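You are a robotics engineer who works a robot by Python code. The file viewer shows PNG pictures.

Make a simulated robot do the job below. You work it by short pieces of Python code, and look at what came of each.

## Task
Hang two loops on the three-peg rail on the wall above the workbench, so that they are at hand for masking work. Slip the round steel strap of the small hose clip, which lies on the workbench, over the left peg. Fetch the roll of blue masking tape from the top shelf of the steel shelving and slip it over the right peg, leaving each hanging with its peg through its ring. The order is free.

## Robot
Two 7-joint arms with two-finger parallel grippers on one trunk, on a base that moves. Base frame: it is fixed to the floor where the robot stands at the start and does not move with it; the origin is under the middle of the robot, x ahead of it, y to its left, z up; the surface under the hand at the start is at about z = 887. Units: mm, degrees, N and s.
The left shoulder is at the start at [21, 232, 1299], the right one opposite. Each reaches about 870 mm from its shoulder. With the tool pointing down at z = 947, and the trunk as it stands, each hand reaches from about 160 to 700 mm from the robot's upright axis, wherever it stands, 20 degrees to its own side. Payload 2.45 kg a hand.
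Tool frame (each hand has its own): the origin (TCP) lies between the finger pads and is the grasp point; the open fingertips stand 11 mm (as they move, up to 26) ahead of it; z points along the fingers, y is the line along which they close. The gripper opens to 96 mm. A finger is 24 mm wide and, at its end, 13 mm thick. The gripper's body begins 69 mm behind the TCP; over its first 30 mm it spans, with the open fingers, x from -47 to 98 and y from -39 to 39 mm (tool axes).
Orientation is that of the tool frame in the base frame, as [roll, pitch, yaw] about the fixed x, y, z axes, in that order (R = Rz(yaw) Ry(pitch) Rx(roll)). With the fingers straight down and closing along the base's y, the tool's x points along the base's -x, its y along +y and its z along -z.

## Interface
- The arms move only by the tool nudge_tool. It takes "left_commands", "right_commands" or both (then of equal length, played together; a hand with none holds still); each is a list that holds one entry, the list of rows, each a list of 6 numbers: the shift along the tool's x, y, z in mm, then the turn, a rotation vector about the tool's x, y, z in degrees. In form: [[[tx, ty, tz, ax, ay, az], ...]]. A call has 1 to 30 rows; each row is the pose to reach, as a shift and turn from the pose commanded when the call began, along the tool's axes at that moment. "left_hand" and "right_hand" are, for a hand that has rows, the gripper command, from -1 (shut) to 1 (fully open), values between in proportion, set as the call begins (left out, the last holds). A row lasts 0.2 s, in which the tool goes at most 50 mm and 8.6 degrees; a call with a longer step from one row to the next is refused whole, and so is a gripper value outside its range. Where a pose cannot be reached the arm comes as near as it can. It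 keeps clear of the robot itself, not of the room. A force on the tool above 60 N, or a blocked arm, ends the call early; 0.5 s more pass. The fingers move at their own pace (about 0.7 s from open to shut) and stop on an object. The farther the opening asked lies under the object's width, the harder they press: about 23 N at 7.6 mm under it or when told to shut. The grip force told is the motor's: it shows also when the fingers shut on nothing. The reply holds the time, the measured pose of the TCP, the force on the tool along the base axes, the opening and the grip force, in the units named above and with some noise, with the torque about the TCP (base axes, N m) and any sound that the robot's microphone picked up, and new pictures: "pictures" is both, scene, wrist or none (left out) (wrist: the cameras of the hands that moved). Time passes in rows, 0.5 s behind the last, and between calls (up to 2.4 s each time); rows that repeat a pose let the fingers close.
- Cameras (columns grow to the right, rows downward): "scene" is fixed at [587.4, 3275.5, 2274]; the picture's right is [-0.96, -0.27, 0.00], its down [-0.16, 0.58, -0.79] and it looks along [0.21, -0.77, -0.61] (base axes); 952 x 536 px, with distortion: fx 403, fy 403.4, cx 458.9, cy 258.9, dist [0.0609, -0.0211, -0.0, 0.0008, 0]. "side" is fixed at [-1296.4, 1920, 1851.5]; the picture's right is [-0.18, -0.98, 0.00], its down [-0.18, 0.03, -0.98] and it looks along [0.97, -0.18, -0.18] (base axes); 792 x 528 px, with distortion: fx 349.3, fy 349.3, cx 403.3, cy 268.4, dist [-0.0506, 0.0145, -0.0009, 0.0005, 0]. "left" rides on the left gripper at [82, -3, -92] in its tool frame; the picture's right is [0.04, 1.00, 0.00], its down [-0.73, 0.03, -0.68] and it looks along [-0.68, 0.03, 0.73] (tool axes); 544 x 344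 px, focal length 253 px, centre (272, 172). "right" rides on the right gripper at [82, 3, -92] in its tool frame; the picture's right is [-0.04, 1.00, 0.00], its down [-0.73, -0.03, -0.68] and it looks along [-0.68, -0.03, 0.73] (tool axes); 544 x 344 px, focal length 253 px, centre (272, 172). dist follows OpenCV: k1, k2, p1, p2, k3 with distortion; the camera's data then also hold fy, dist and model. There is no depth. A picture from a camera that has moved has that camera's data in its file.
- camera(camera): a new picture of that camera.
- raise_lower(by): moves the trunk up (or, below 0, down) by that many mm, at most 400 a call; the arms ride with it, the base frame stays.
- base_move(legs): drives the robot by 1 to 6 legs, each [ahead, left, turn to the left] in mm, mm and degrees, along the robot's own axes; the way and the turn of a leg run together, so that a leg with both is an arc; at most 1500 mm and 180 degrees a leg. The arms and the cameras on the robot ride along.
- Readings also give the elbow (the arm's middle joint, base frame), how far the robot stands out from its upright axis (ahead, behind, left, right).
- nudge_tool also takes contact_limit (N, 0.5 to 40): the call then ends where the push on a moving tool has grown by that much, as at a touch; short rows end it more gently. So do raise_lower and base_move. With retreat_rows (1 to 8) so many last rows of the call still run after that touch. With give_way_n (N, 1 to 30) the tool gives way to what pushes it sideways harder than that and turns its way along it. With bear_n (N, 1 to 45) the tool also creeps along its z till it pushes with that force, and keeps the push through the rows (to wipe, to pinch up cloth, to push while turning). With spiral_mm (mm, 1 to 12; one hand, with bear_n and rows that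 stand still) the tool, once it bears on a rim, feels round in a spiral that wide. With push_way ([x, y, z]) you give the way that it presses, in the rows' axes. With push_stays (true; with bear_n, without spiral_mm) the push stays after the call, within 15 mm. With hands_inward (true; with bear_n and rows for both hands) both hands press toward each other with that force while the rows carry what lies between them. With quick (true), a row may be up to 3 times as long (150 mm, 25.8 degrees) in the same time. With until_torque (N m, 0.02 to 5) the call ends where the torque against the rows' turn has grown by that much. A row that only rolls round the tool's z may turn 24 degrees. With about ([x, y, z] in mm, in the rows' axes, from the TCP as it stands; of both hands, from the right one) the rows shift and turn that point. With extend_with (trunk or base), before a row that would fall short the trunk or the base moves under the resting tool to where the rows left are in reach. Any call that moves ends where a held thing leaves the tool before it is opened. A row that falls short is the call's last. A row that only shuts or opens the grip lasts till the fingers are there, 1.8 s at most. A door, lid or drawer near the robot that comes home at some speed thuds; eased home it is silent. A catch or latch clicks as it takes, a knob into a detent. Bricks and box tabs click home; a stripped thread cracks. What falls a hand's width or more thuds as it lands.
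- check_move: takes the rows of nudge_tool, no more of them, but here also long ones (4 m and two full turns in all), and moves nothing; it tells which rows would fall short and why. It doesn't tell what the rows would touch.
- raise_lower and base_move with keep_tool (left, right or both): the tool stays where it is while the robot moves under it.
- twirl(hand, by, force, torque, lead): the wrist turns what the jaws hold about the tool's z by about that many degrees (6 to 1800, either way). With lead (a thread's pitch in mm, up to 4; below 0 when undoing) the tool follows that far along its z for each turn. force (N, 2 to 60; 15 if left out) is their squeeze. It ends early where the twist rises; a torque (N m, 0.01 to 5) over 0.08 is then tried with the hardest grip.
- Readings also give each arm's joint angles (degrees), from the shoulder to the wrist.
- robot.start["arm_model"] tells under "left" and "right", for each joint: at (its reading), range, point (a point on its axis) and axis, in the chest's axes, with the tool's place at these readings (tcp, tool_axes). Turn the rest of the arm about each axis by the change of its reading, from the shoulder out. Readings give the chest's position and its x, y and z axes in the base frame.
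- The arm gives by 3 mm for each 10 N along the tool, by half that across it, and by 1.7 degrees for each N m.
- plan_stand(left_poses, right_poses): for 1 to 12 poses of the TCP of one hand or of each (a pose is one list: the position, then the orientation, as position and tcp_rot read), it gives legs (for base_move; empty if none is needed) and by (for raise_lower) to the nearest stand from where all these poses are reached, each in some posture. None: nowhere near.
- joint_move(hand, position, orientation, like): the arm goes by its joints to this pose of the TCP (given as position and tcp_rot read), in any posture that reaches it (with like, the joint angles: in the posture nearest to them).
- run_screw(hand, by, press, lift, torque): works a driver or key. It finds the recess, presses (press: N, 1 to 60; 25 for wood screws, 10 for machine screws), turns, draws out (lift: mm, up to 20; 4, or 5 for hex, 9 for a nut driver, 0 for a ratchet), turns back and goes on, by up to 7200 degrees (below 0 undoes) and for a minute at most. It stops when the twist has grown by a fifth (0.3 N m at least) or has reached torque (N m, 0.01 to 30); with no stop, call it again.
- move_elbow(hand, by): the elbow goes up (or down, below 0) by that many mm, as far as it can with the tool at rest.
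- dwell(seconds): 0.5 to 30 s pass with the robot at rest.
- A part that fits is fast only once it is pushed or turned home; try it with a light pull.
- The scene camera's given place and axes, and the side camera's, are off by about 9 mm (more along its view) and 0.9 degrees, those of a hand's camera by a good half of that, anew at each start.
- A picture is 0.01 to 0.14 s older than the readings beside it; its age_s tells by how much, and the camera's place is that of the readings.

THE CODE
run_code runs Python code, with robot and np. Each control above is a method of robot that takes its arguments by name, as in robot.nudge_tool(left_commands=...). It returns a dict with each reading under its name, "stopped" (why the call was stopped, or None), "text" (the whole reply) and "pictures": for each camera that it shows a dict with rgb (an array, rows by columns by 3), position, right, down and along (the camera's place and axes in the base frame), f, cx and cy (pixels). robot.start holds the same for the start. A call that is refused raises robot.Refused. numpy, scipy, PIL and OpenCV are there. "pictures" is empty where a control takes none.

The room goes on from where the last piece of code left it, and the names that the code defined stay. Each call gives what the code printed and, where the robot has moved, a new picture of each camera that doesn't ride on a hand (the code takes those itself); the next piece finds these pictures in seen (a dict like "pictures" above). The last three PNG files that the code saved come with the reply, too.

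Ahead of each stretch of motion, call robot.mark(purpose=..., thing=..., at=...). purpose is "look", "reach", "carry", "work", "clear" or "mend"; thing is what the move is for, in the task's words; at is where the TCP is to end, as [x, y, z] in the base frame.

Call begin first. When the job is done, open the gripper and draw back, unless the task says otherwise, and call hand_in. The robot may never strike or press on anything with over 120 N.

Request:
begin()

```text
The code runs in /workdir/runs/start0.
t: 0.0
left_position: [375.4, 70.2, 1572.4]
left_tcp_rot: [-180.0, 0.1, -180.0]
left_contact_force: [0.7, 0.5, 0.4]
left_wrist_torque: [0.01, -0.01, 0.02]
left_gripper_width: 96.1
left_grasp_force: 0.1
left_joint angles: [161.8, 3.7, -132.5, 53.5, -17.8, 115.1, -142.3]
left_elbow: [149.7, 232.0, 1618.1]
right_position: [340.7, -177.1, 1541.8]
right_tcp_rot: [179.9, 0.0, 180.0]
right_contact_force: [-0.3, 0.1, 0.0]
right_wrist_torque: [0.0, 0.03, 0.03]
right_gripper_width: 95.9
right_grasp_force: 0.0
right_joint angles: [160.8, 27.9, -116.2, 77.2, -33.1, 115.2, -132.2]
right_elbow: [141.5, -367.9, 1593.5]
trunk travel left (down, up): [-466.0, 101.0]
robot x, y, heading: [2.5, -2.5, -0.1]
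stands out: [430.0, 275.0, 312.0, 452.0]
chest position: [5.2, -1.2, 1299.1]
chest axes: [[1.0, 0.0, -0.0075], [0.0, 1.0, 0.0009], [0.0075, -0.0009, 1.0]]
at 0 s; pictures: scene, side
```

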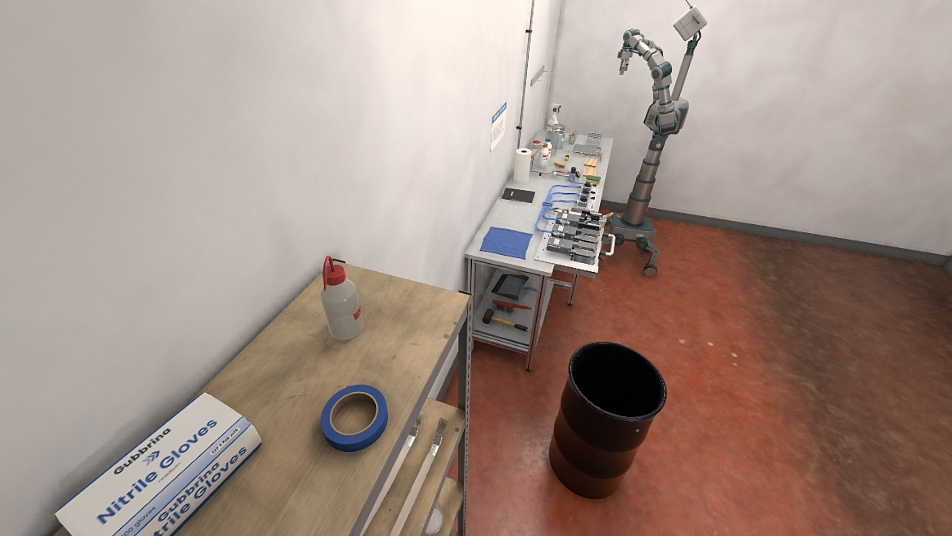

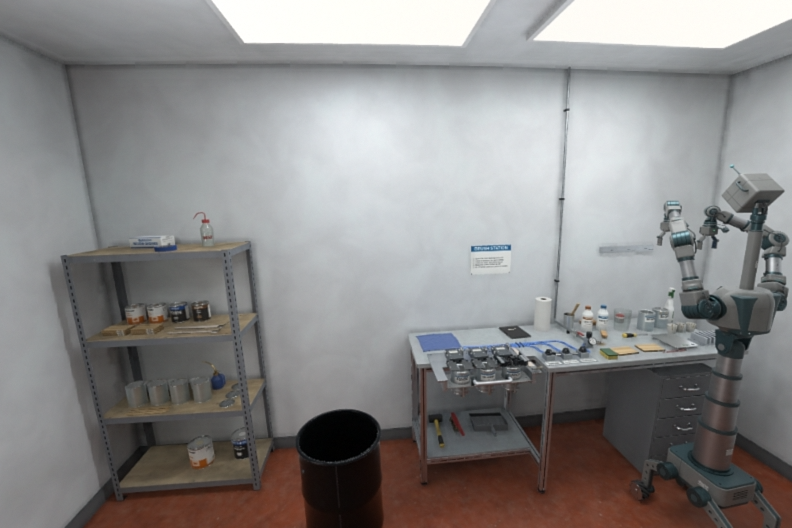

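```python
from PIL import Image
import cv2, json
print(robot.start.keys())
print(robot.start['arm_model'])
P={}
for c in ['scene','side','left','right']:
    r=robot.camera(camera=c)
    p=r['pictures'][c]; P[c]=p
    print(c,{k:v for k,v in p.items() if k!='rgb'})
    im=Image.fromarray(p['rgb']); im.save(f'{c}0.png')
for c in ['left','right']:
    im=Image.fromarray(P[c]['rgb']); im.resize((im.width*2,im.height*2),Image.LANCZOS).save(f'{c}0x.png')
print(r['text'])
```

```text
dict_keys(['stopped', 'text', 't', 'left_position', 'left_tcp_rot', 'left_contact_force', 'left_wrist_torque', 'left_gripper_width', 'left_grasp_force', 'left_joint angles', 'left_elbow', 'right_position', 'right_tcp_rot', 'right_contact_force', 'right_wrist_torque', 'right_gripper_width', 'right_grasp_force', 'right_joint angles', 'right_elbow', 'trunk travel left (down, up)', 'robot x, y, heading', 'stands out', 'chest position', 'chest axes', 'pictures', 'arm_model'])
{'left': {'at': [161.81, 3.7, -132.51, 53.48, -17.76, 115.1, -142.28], 'range': [[-66.0, 170.0], [-23.0, 147.0], [-147.0, 147.0], [2.0, 144.0], [-164.0, 164.0], [-115.0, 115.0], [-172.0, 172.0]], 'point': [[16.5, 162.6, 1.1], [16.5, 233.6, 1.0], [48.3, 240.3, 98.7], [142.5, 233.7, 321.7], [210.4, 192.6, 391.8], [363.7, 73.6, 485.2], [364.4, 73.4, 430.2]], 'axis': [[0.0, -1.0, 0.0009], [-0.9509, 0.0003, 0.3096], [-0.3089, -0.0653, -0.9488], [0.6875, 0.674, -0.2702], [-0.712, 0.5525, -0.4334], [0.6112, 0.7915, 0.0049], [-0.0111, 0.0024, 0.9999]], 'slides': [False, False, False, False, False, False, False], 'tcp': [366.0, 73.1, 278.6], 'tool_axes': [[-0.9999, -0.0008, -0.0111], [-0.0007, 1.0, -0.0024], [0.0111, -0.0024, -0.9999]]}, 'right': {'at': [160.81, 27.9, -116.18, 77.22, -33.12, 115.19, -132.17], 'range': [[-66.0, 170.0], [-23.0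, 147.0], [-147.0, 147.0], [2.0, 144.0], [-164.0, 164.0], [-115.0, 115.0], [-172.0, 172.0]], 'point': [[16.5, -160.2, 1.4], [16.5, -231.2, 1.5], [46.2, -279.3, 87.5], [132.3, -367.4, 296.0], [198.3, -318.6, 362.8], [328.5, -174.2, 455.6], [329.0, -174.2, 400.6]], 'axis': [[0.0, -1.0, 0.0009], [0.9453, -0.0003, -0.3261], [0.2882, -0.4672, 0.8359], [-0.781, 0.3903, 0.4875], [0.604, 0.6704, 0.431], [-0.7407, 0.6718, -0.0067], [0.0089, -0.0001, -1.0]], 'slides': [False, False, False, False, False, False, False], 'tcp': [330.3, -174.2, 249.0], 'tool_axes': [[-1.0, 0.0007, -0.0089], [0.0007, 1.0, -0.0001], [0.0089, -0.0001, -1.0]]}}
scene {'position': array([ 587.4, 3275.5, 2274. ]), 'right': array([-0.9631, -0.2693,  0.    ]), 'down': array([-0.1634,  0.5844, -0.7948]), 'along': array([ 0.2141, -0.7654, -0.6069]), 'f': 403.0, 'cx': 458.9, 'cy': 258.9, 'fy': 403.4, 'dist': array([ 0.0609, -0.0211, -0.    ,  0.0008,  0.    ]), 'model': 'radial', 'age_s': 0.097}
side {'position': array([-1296.4,  1920. ,  1851.5]), 'right': array([-0.1824, -0.9832,  0.    ]), 'down': array([-0.1815,  0.0337, -0.9828]), 'along': array([ 0.9663, -0.1793, -0.1846]), 'f': 349.3, 'cx': 403.3, 'cy': 268.4, 'fy': 349.3, 'dist': array([-0.0506,  0.0145, -0.0009,  0.0005,  0.    ]), 'model': 'radial', 'age_s': 0.09}
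left {'position': array([ 294.4,   65.9, 1662.8]), 'right': array([-3.950e-02,  9.993e-01, -3.000e-04]), 'down': array([0.7321, 0.0291, 0.6806]), 'along': array([ 0.6801,  0.0266, -0.7327]), 'f': 252.9, 'cx': 272.0, 'cy': 172.0, 'age_s': 0.032}
right {'position': array([ 260.5, -174.7, 1633.6]), 'right': array([0.039 , 0.9993, 0.0024]), 'down': array([ 0.7349, -0.0304,  0.6775]), 'along': array([ 0.6771, -0.0246, -0.7355]), 'f': 252.9, 'cx': 272.0, 'cy': 172.0, 'age_s': 0.025}
taken
at 0 s; pictures: right0.png, left0x.png, right0x.png
```

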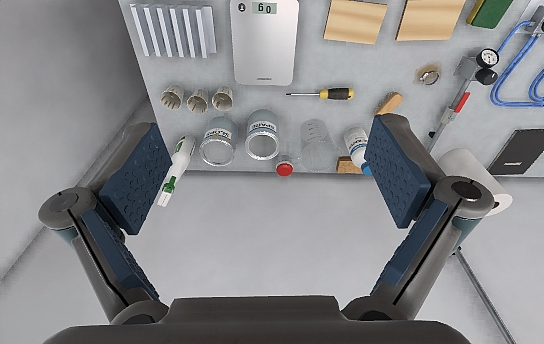

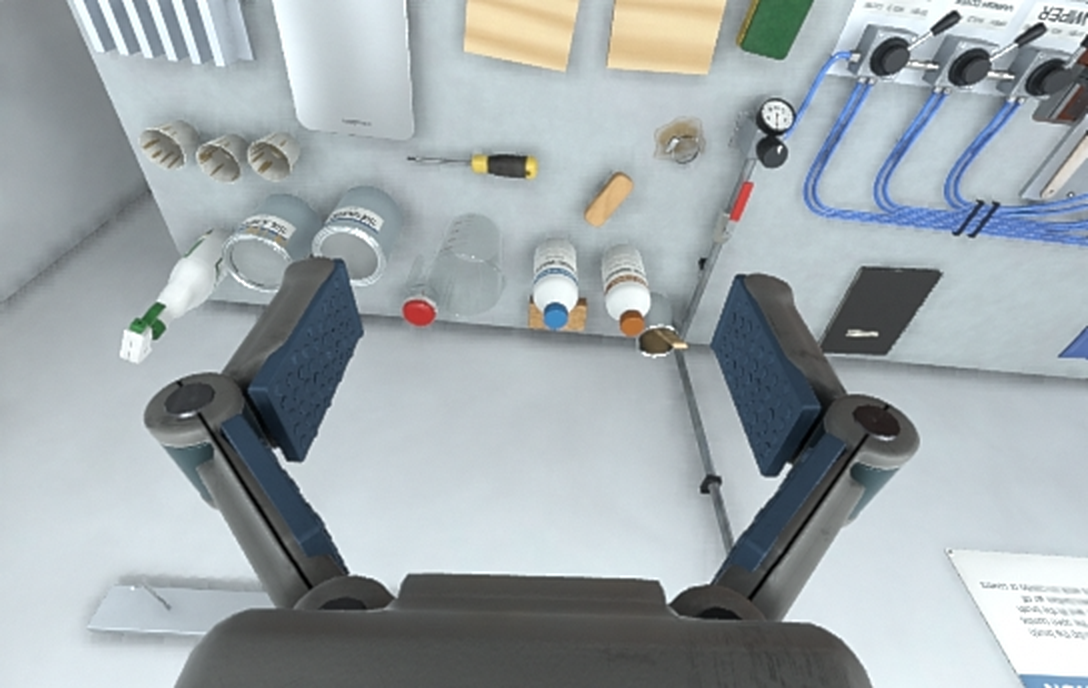

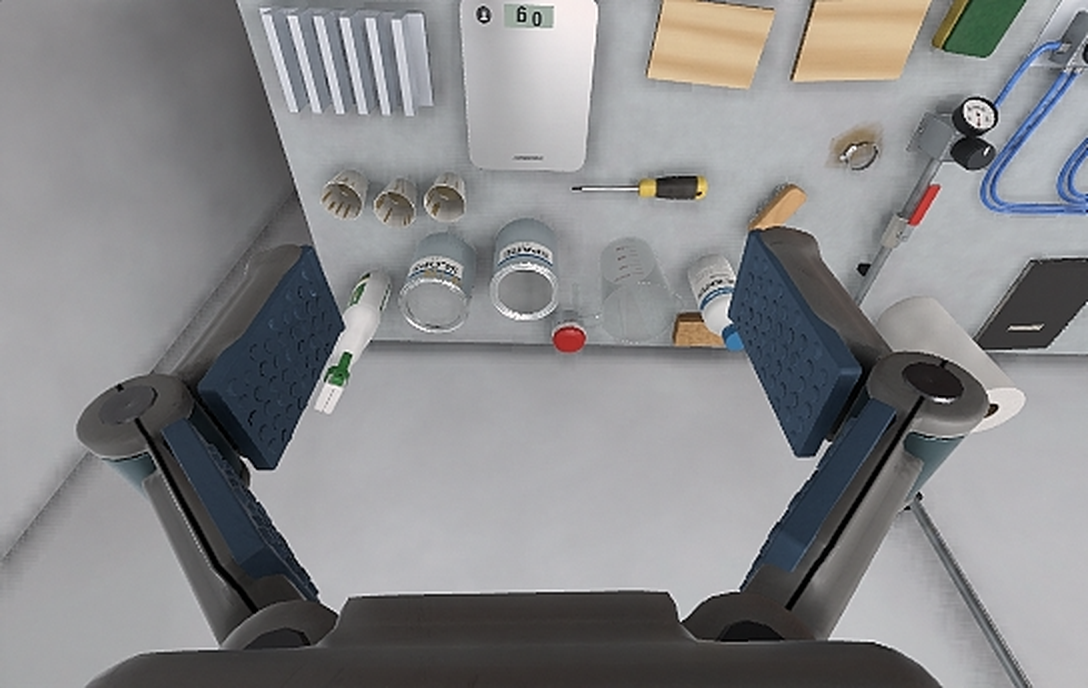

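```python
from scipy.spatial.transform import Rotation as Rot
from scipy.optimize import least_squares
np.set_printoptions(precision=2,suppress=True,linewidth=160)
def Kd(p):
    K=np.array([[p['f'],0,p['cx']],[0,p.get('fy',p['f']),p['cy']],[0,0,1.]])
    return K,np.array(p.get('dist',np.zeros(5)),float)
def Rc(p):
    M=np.array([p['right'],p['down'],p['along']],float)
    U,_,V=np.linalg.svd(M); return U@V
def ray(p,u,v):
    K,d=Kd(p)
    x=cv2.undistortPointsIter(np.array([[[u,v]]],float),K,d,None,None,(3,100,1e-10))[0,0]
    w=Rc(p).T@np.array([x[0],x[1],1.]); return np.array(p['position'],float),w/np.linalg.norm(w)
def proj(p,X):
    K,d=Kd(p); X=np.atleast_2d(np.array(X,float))
    Y=(X-p['position'])@Rc(p).T
    return cv2.projectPoints(Y,np.zeros(3),np.zeros(3),K,d)[0][:,0]
def hit(p,u,v,ax,val):
    o,w=ray(p,u,v); return o+w*(val-o[ax])/w[ax]
def tri(*obs):
    A=np.zeros((3,3));b=np.zeros(3);rs=[ray(*o) for o in obs]
    for o,w in rs:
        M=np.eye(3)-np.outer(w,w);A+=M;b+=M@o
    X=np.linalg.solve(A,b)
    return X,[round(float(np.linalg.norm(np.cross(X-o,w))),1) for o,w in rs]
from PIL import ImageDraw
def crop(p,box,s,name,pts=None,grid=10):
    im=Image.fromarray(p['rgb']).crop(box); im=im.resize((im.width*s,im.height*s),Image.BICUBIC)
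    d=ImageDraw.Draw(im)
    if grid:
        for u in range((box[0]//grid+1)*grid,box[2],grid):
            x=(u+.5-box[0])*s; d.line([x,0,x,6],fill='red'); d.text((x-8,7),str(u),fill='red')
        for v in range((box[1]//grid+1)*grid,box[3],grid):
            y=(v+.5-box[1])*s; d.line([0,y,6,y],fill='red'); d.text((8,y-5),str(v),fill='red')
    if pts is not None:
        for u,v in pts:
            x=(u+.5-box[0])*s;y=(v+.5-box[1])*s; d.ellipse([x-1.5,y-1.5,x+1.5,y+1.5],fill='lime')
    im.save(name); return im
crop(P['left'],(310,45,370,95),14,'a.png')
crop(P['right'],(400,50,460,100),14,'b.png')
crop(P['side'],(585,230,675,275),12,'c.png')
print(tri((P['left'],341,74),(P['right'],430,78)))
```

```text
(array([592.25, 292.02, 880.98]), [4.4, 4.4])
at 0 s; pictures: a.png, b.png, c.png
```

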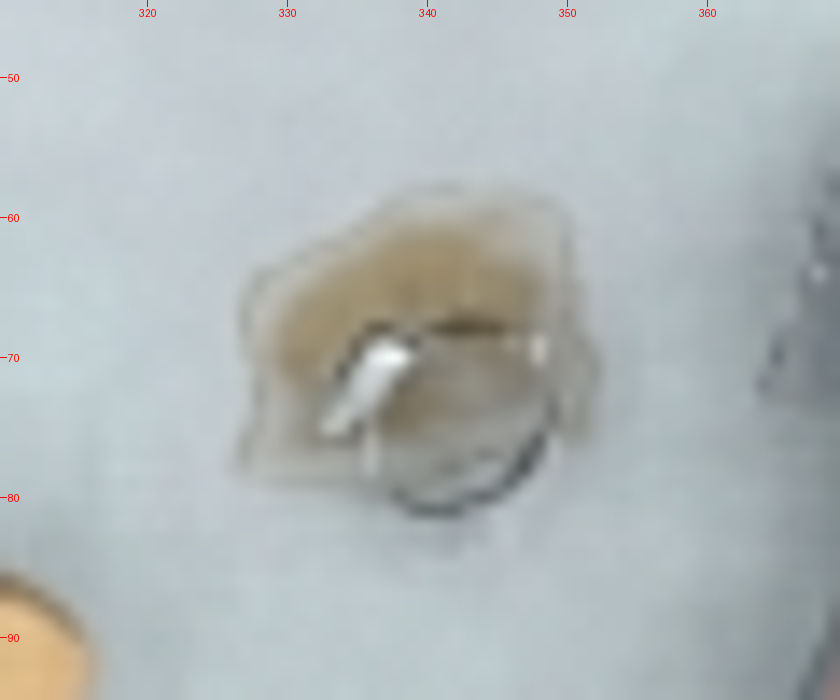

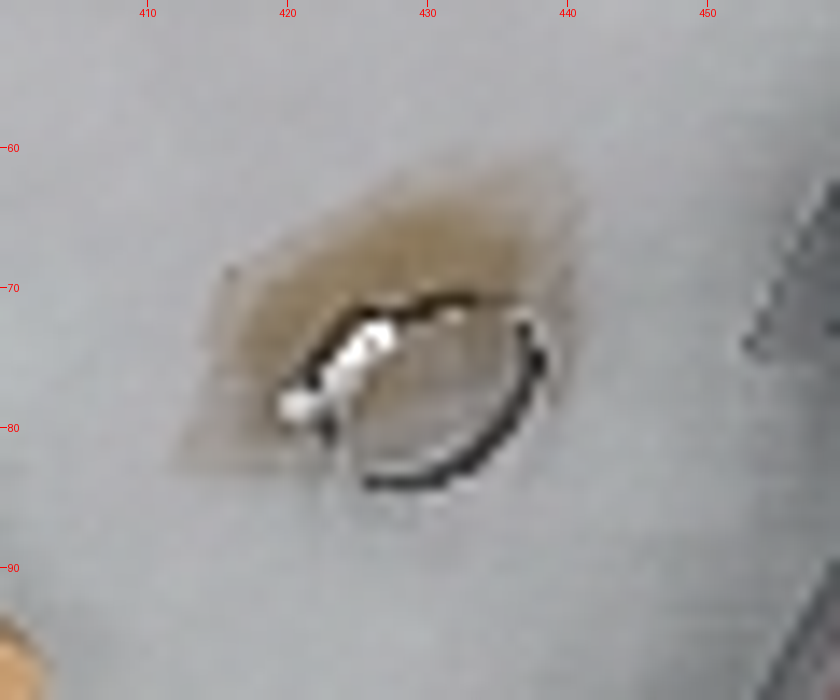

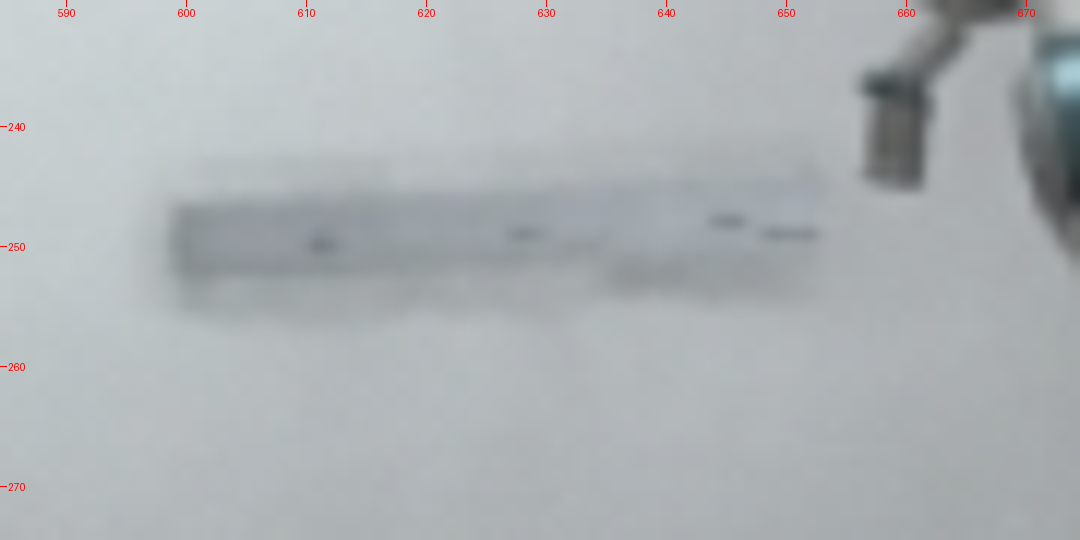

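```python
def avg(c,n=6):
    ps=[robot.camera(camera=c)['pictures'][c] for i in range(n)]
    p=dict(ps[0]); p['rgb']=np.mean([q['rgb'].astype(float) for q in ps],0).round().astype(np.uint8)
    for k in ['position','right','down','along']: p[k]=np.mean([q[k] for q in ps],0)
    return p
for c in P: P[c]=avg(c)
crop(P['left'],(35,280,145,330),10,'a.png')
crop(P['scene'],(515,50,565,100),16,'b.png')
crop(P['scene'],(300,365,420,470),8,'c.png')
print(robot.camera(camera='left')['text'])
```

```text
taken
at 0 s; pictures: a.png, b.png, c.png
```

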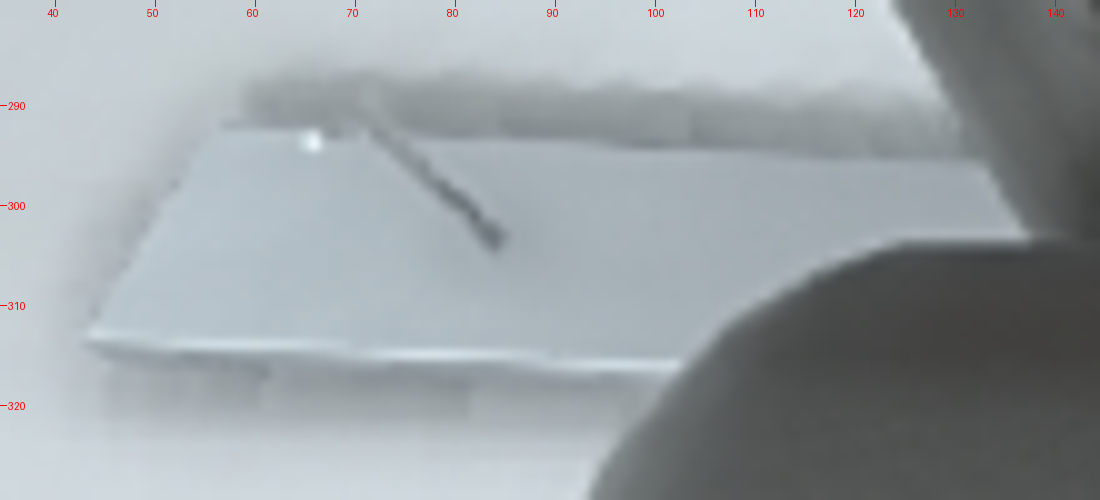

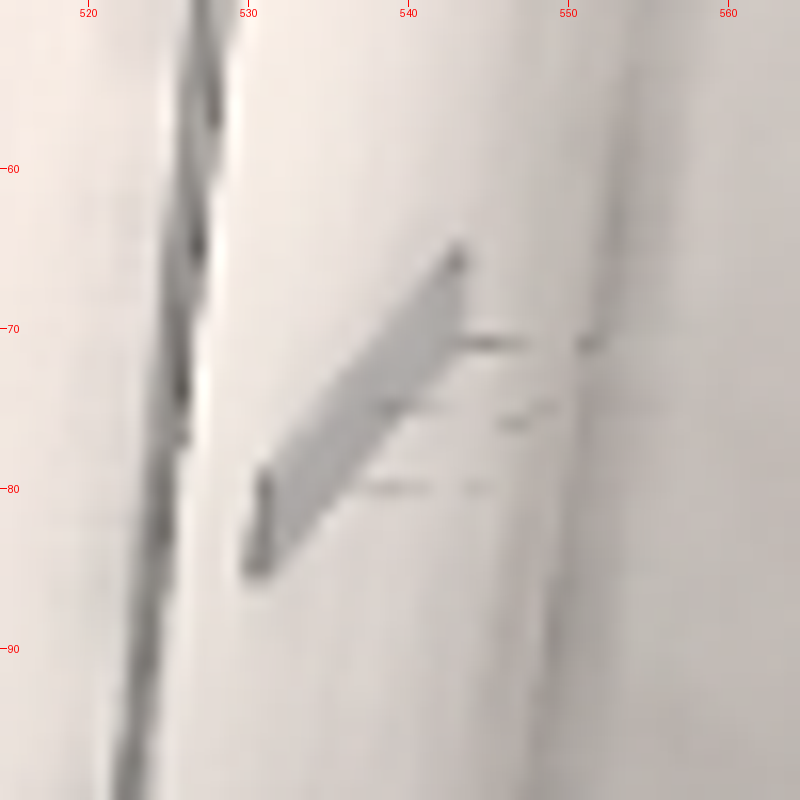

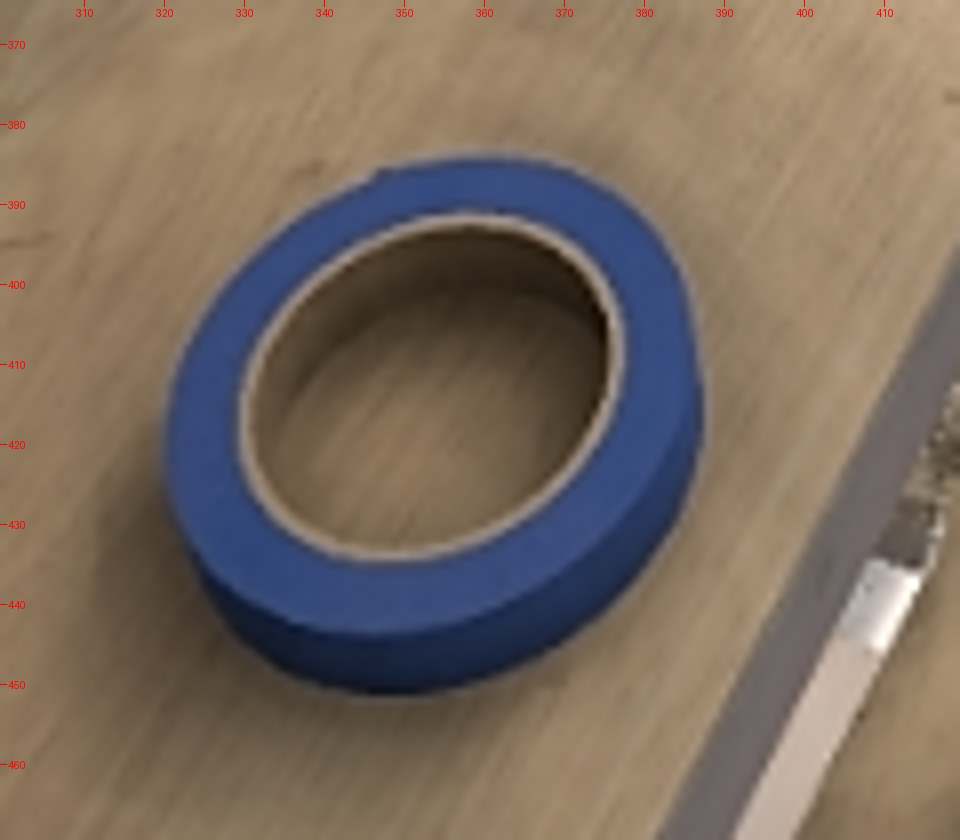

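```python
crop(P['side'],(50,195,270,285),6,'a.png')
crop(P['side'],(395,280,792,528),3,'b.png',grid=20)
crop(P['scene'],(440,90,700,390),4,'c.png',grid=20)
L,Rr,S,D=P['left'],P['right'],P['scene'],P['side']
print('rail right top',tri((L,43.5,313.5),(S,543.5,65),(D,653,245)))
print('rail right bot',tri((L,56.5,292.3),(S,543,71),(D,652.5,250.5)))
print('rail left top',tri((S,531.5,79),(D,599.5,246.5)))
print('rail left bot',tri((S,531,85.5),(D,599.5,252.5)))
print('right peg base',tri((L,84,303.5),(S,542,70.5),(D,644,248)))
print('right peg tip',tri((L,65.8,293.5),(S,551.5,70)))
print('shelf corner front right',tri((S,469,293),(D,226,251)))
print('bottle cap',tri((S,333,272),(D,205.5,221)))
```

```text
rail right top (array([ 887.19, -390.97, 1510.48]), [32.6, 10.9, 38.9])
rail right bot (array([ 883.03, -386.94, 1468.8 ]), [31.8, 13.5, 39.7])
rail left top (array([ 933.25,   34.37, 1518.4 ]), [21.7, 21.7])
rail left bot (array([ 932.32,   30.12, 1473.13]), [22.2, 22.2])
right peg base (array([ 886.99, -315.71, 1488.72]), [30.5, 12.8, 38.7])
right peg tip (array([ 819.72, -316.7 , 1474.95]), [11.9, 11.9])
shelf corner front right (array([ 765.19, 2545.33, 1591.62]), [1.1, 1.1])
bottle cap (array([1010.12, 2724.13, 1747.75]), [0.1, 0.1])
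at 0 s; pictures: a.png, b.png, c.png
```

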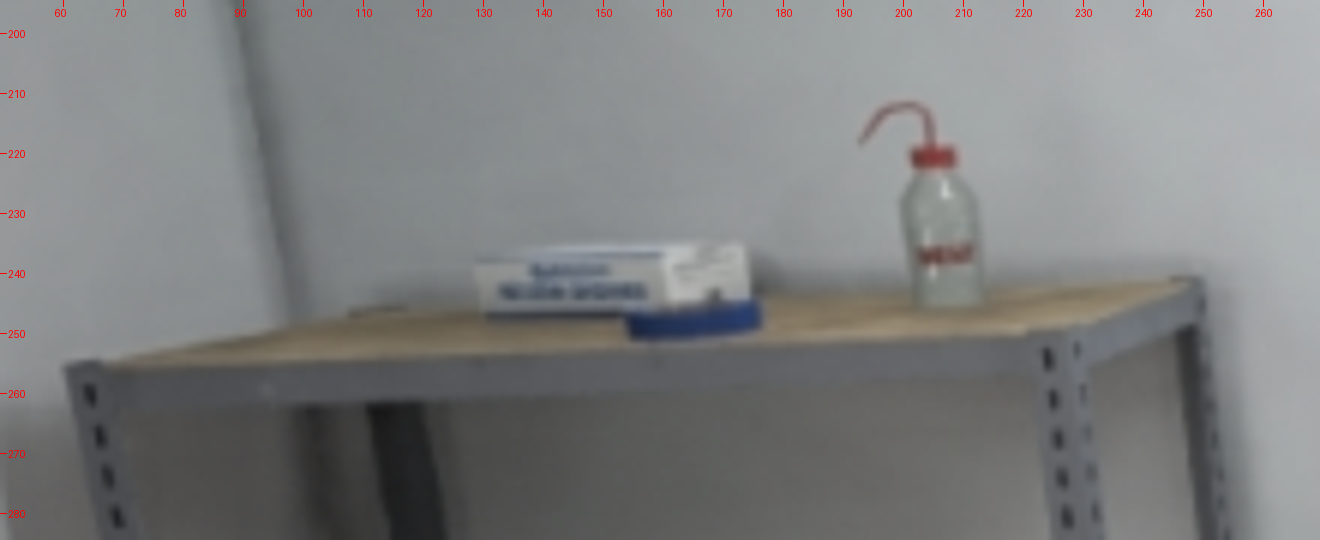

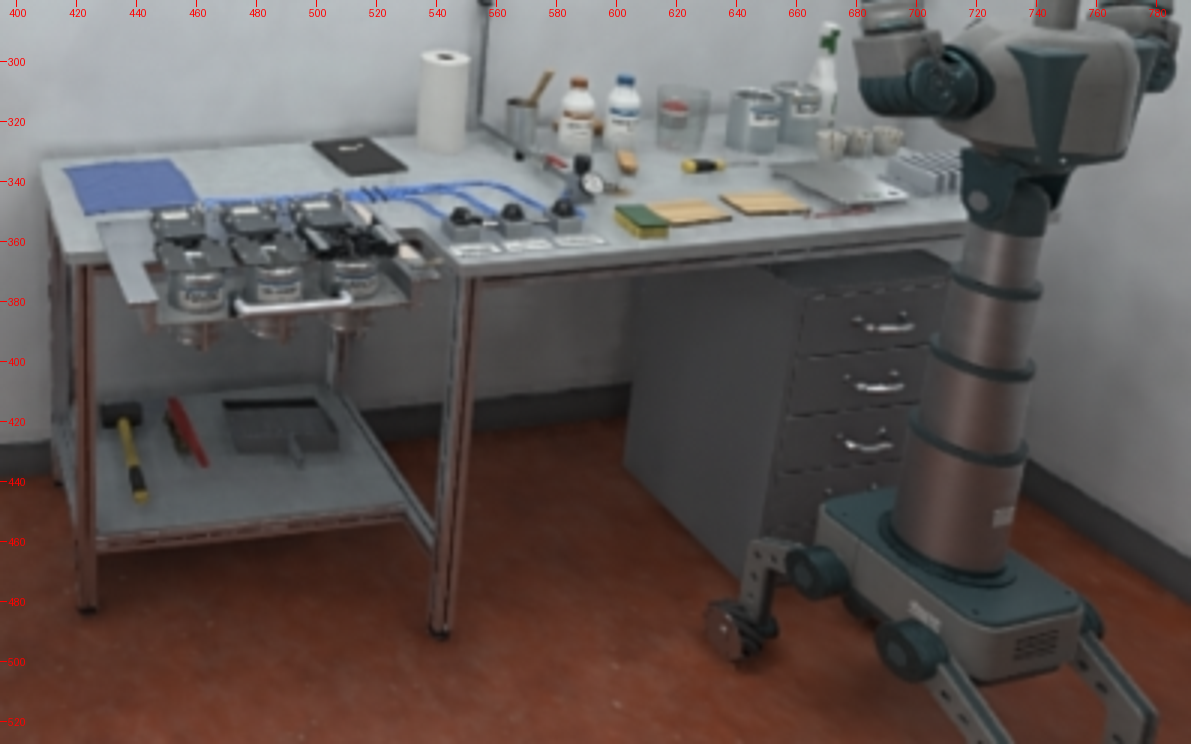

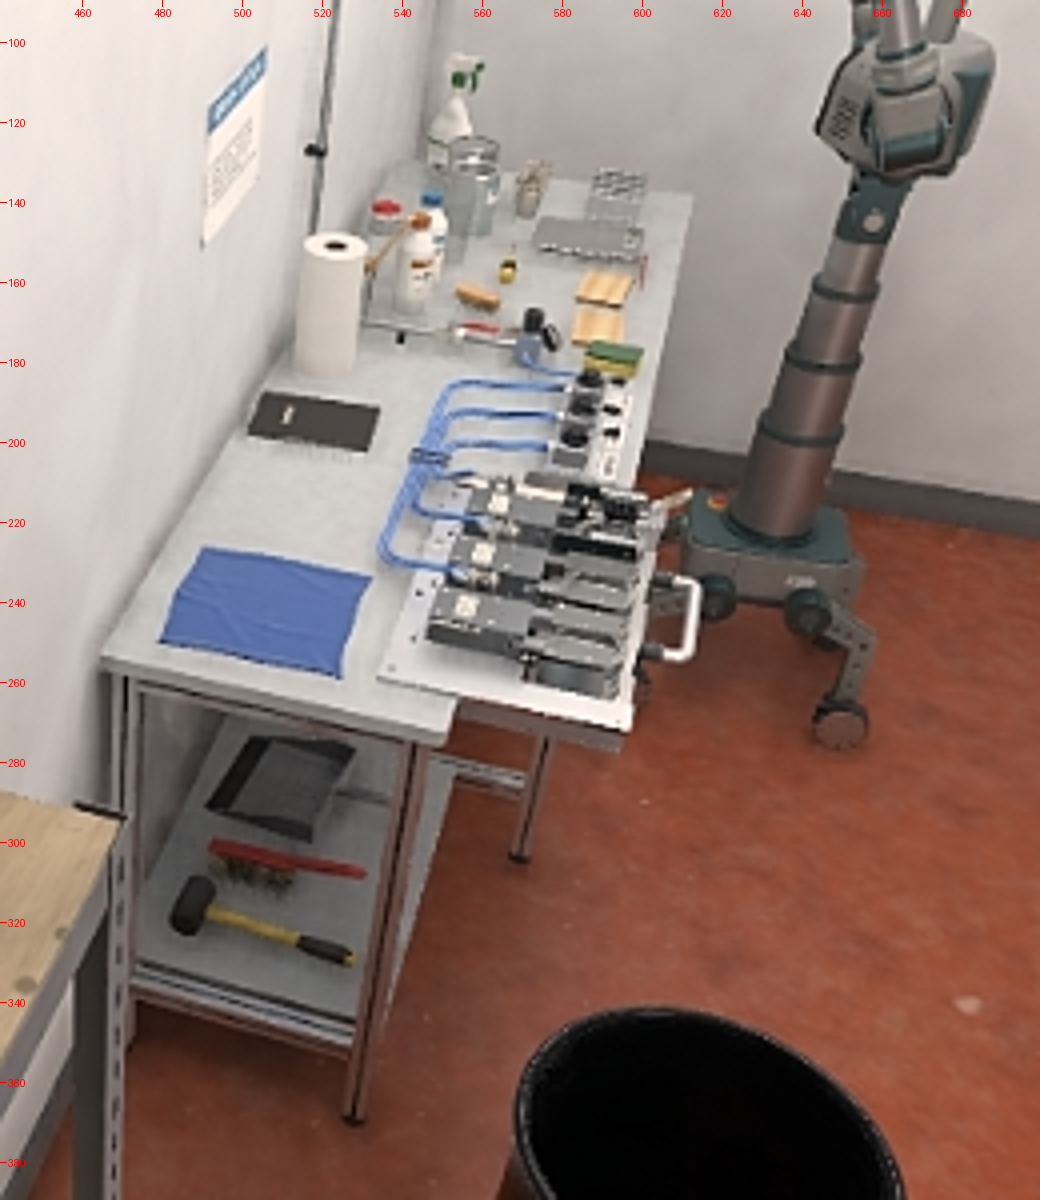

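```python
crop(L,(0,0,280,200),5,'a.png',grid=20)
crop(L,(264,0,544,200),5,'b.png',grid=20)
crop(Rr,(264,0,544,200),5,'c.png',grid=20)
```

```text
at 0 s; pictures: a.png, b.png, c.png
```

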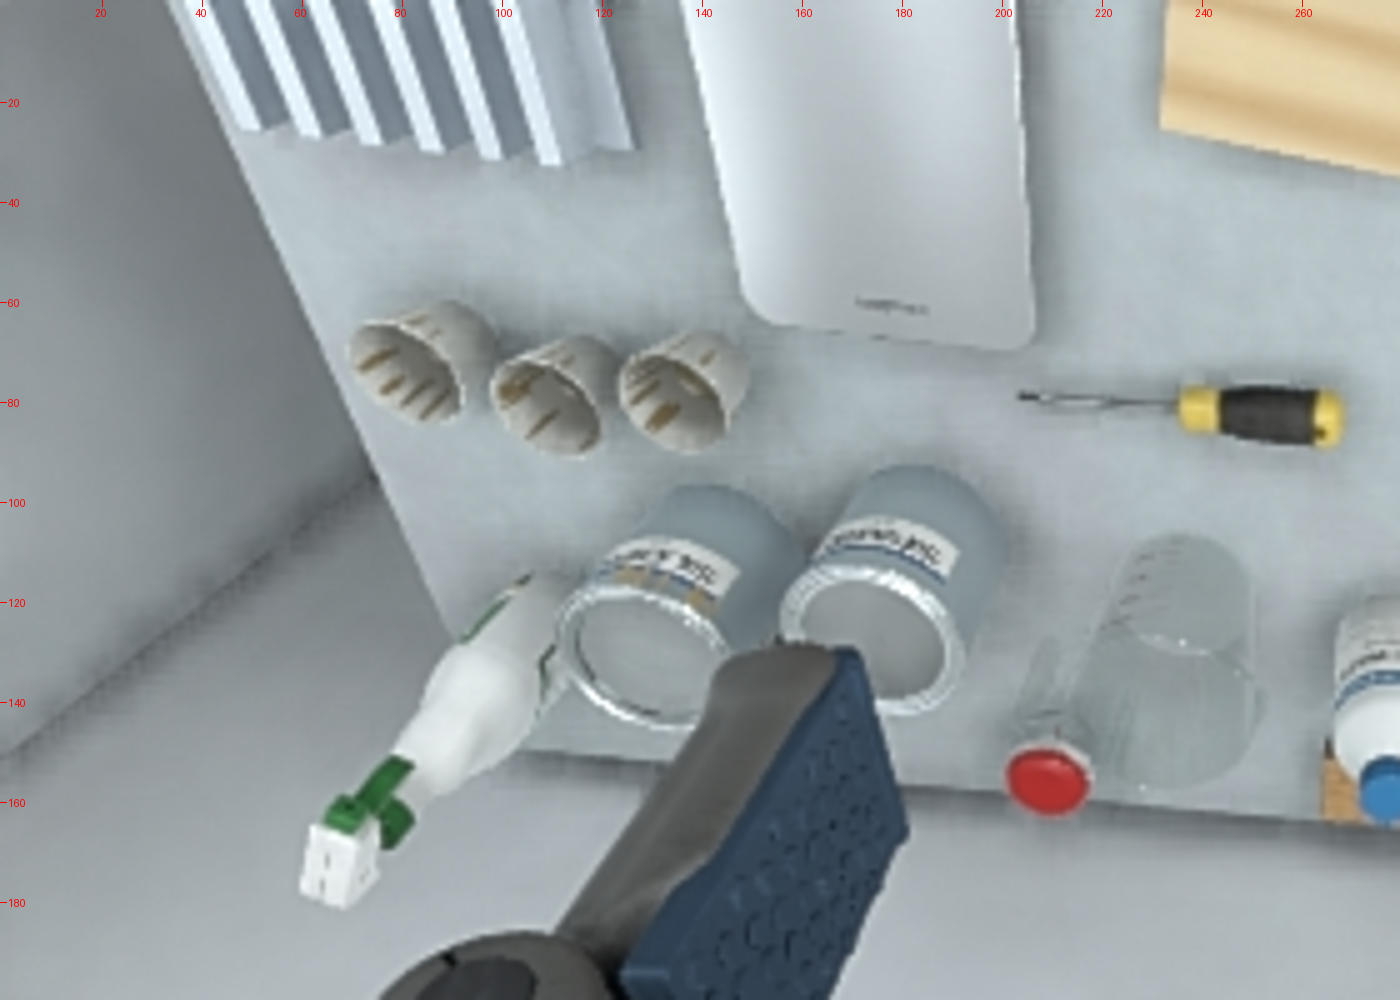

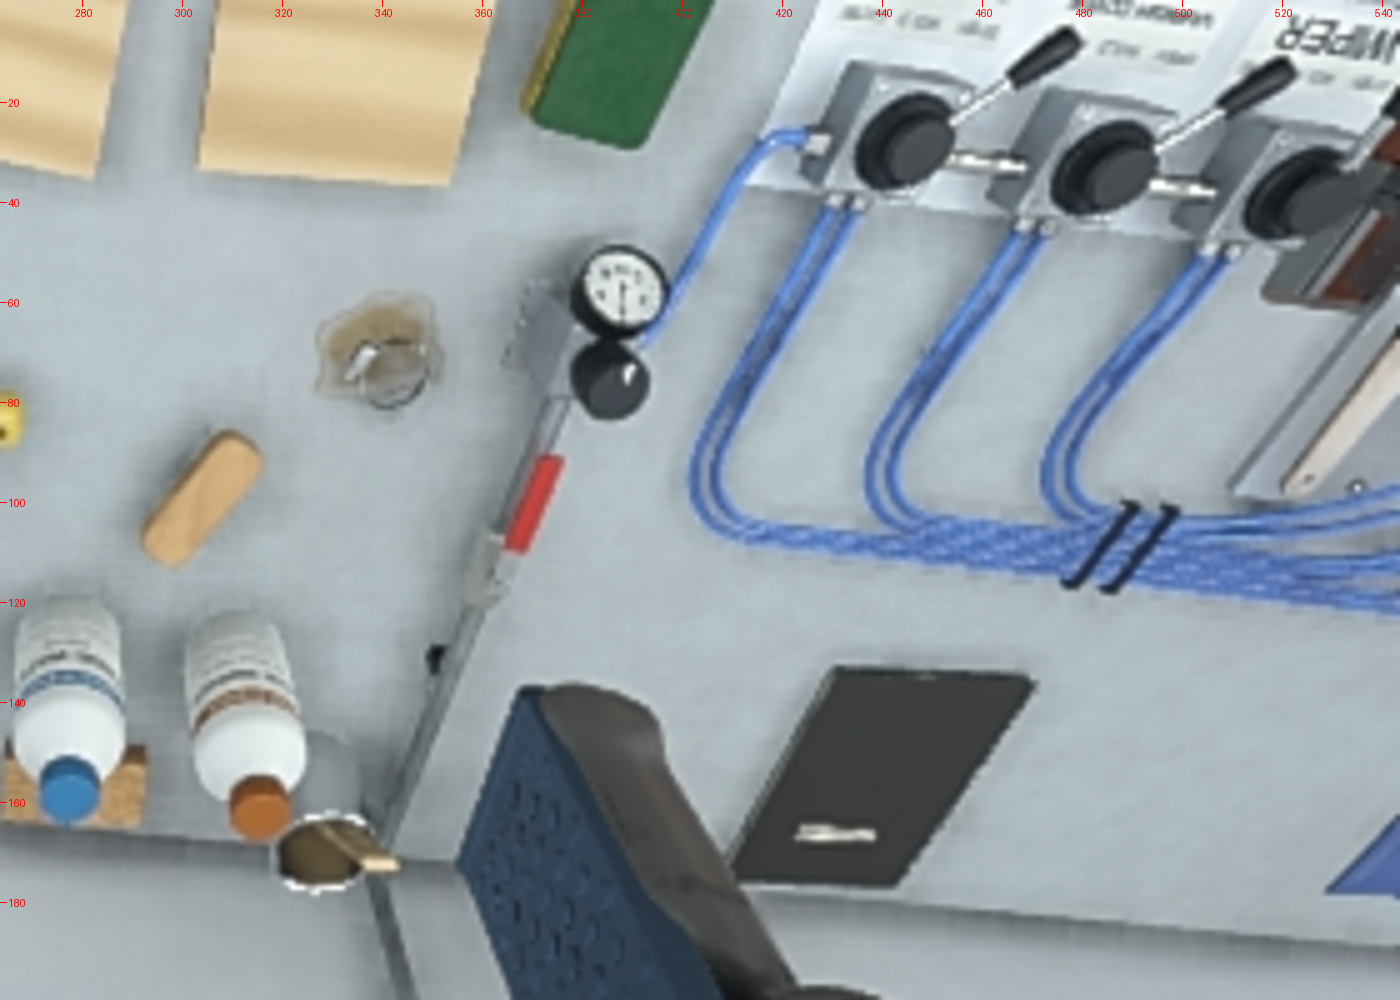

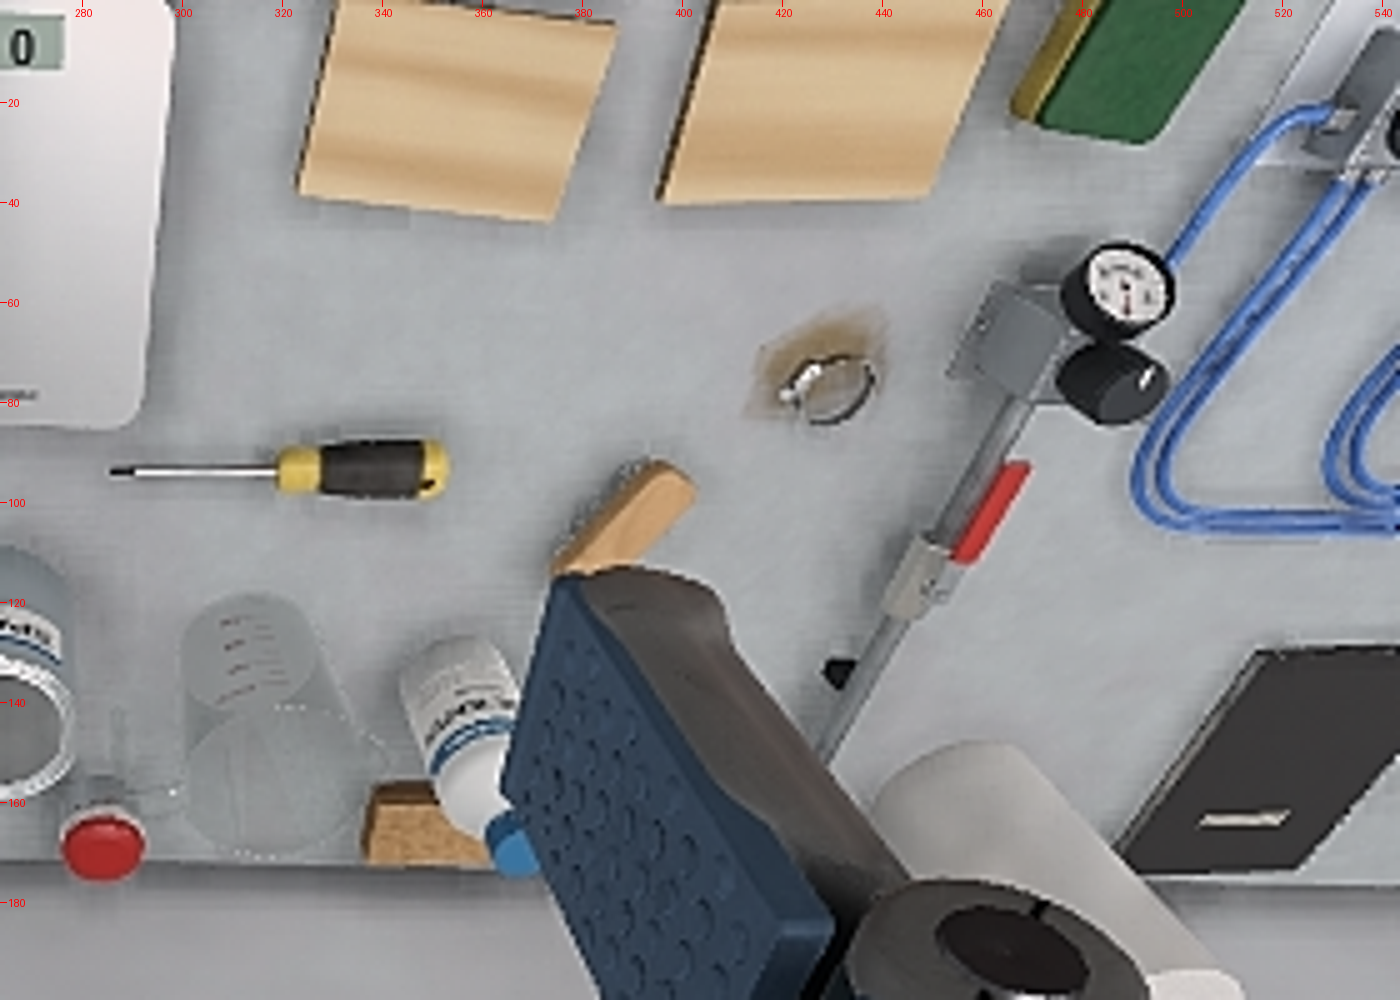

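```python
crop(D,(560,280,720,370),9,'a.png',grid=10)
crop(S,(490,95,620,215),9,'b.png',grid=10)
crop(D,(400,235,560,380),8,'c.png',grid=10)
```

```text
at 0 s; pictures: a.png, b.png, c.png
```

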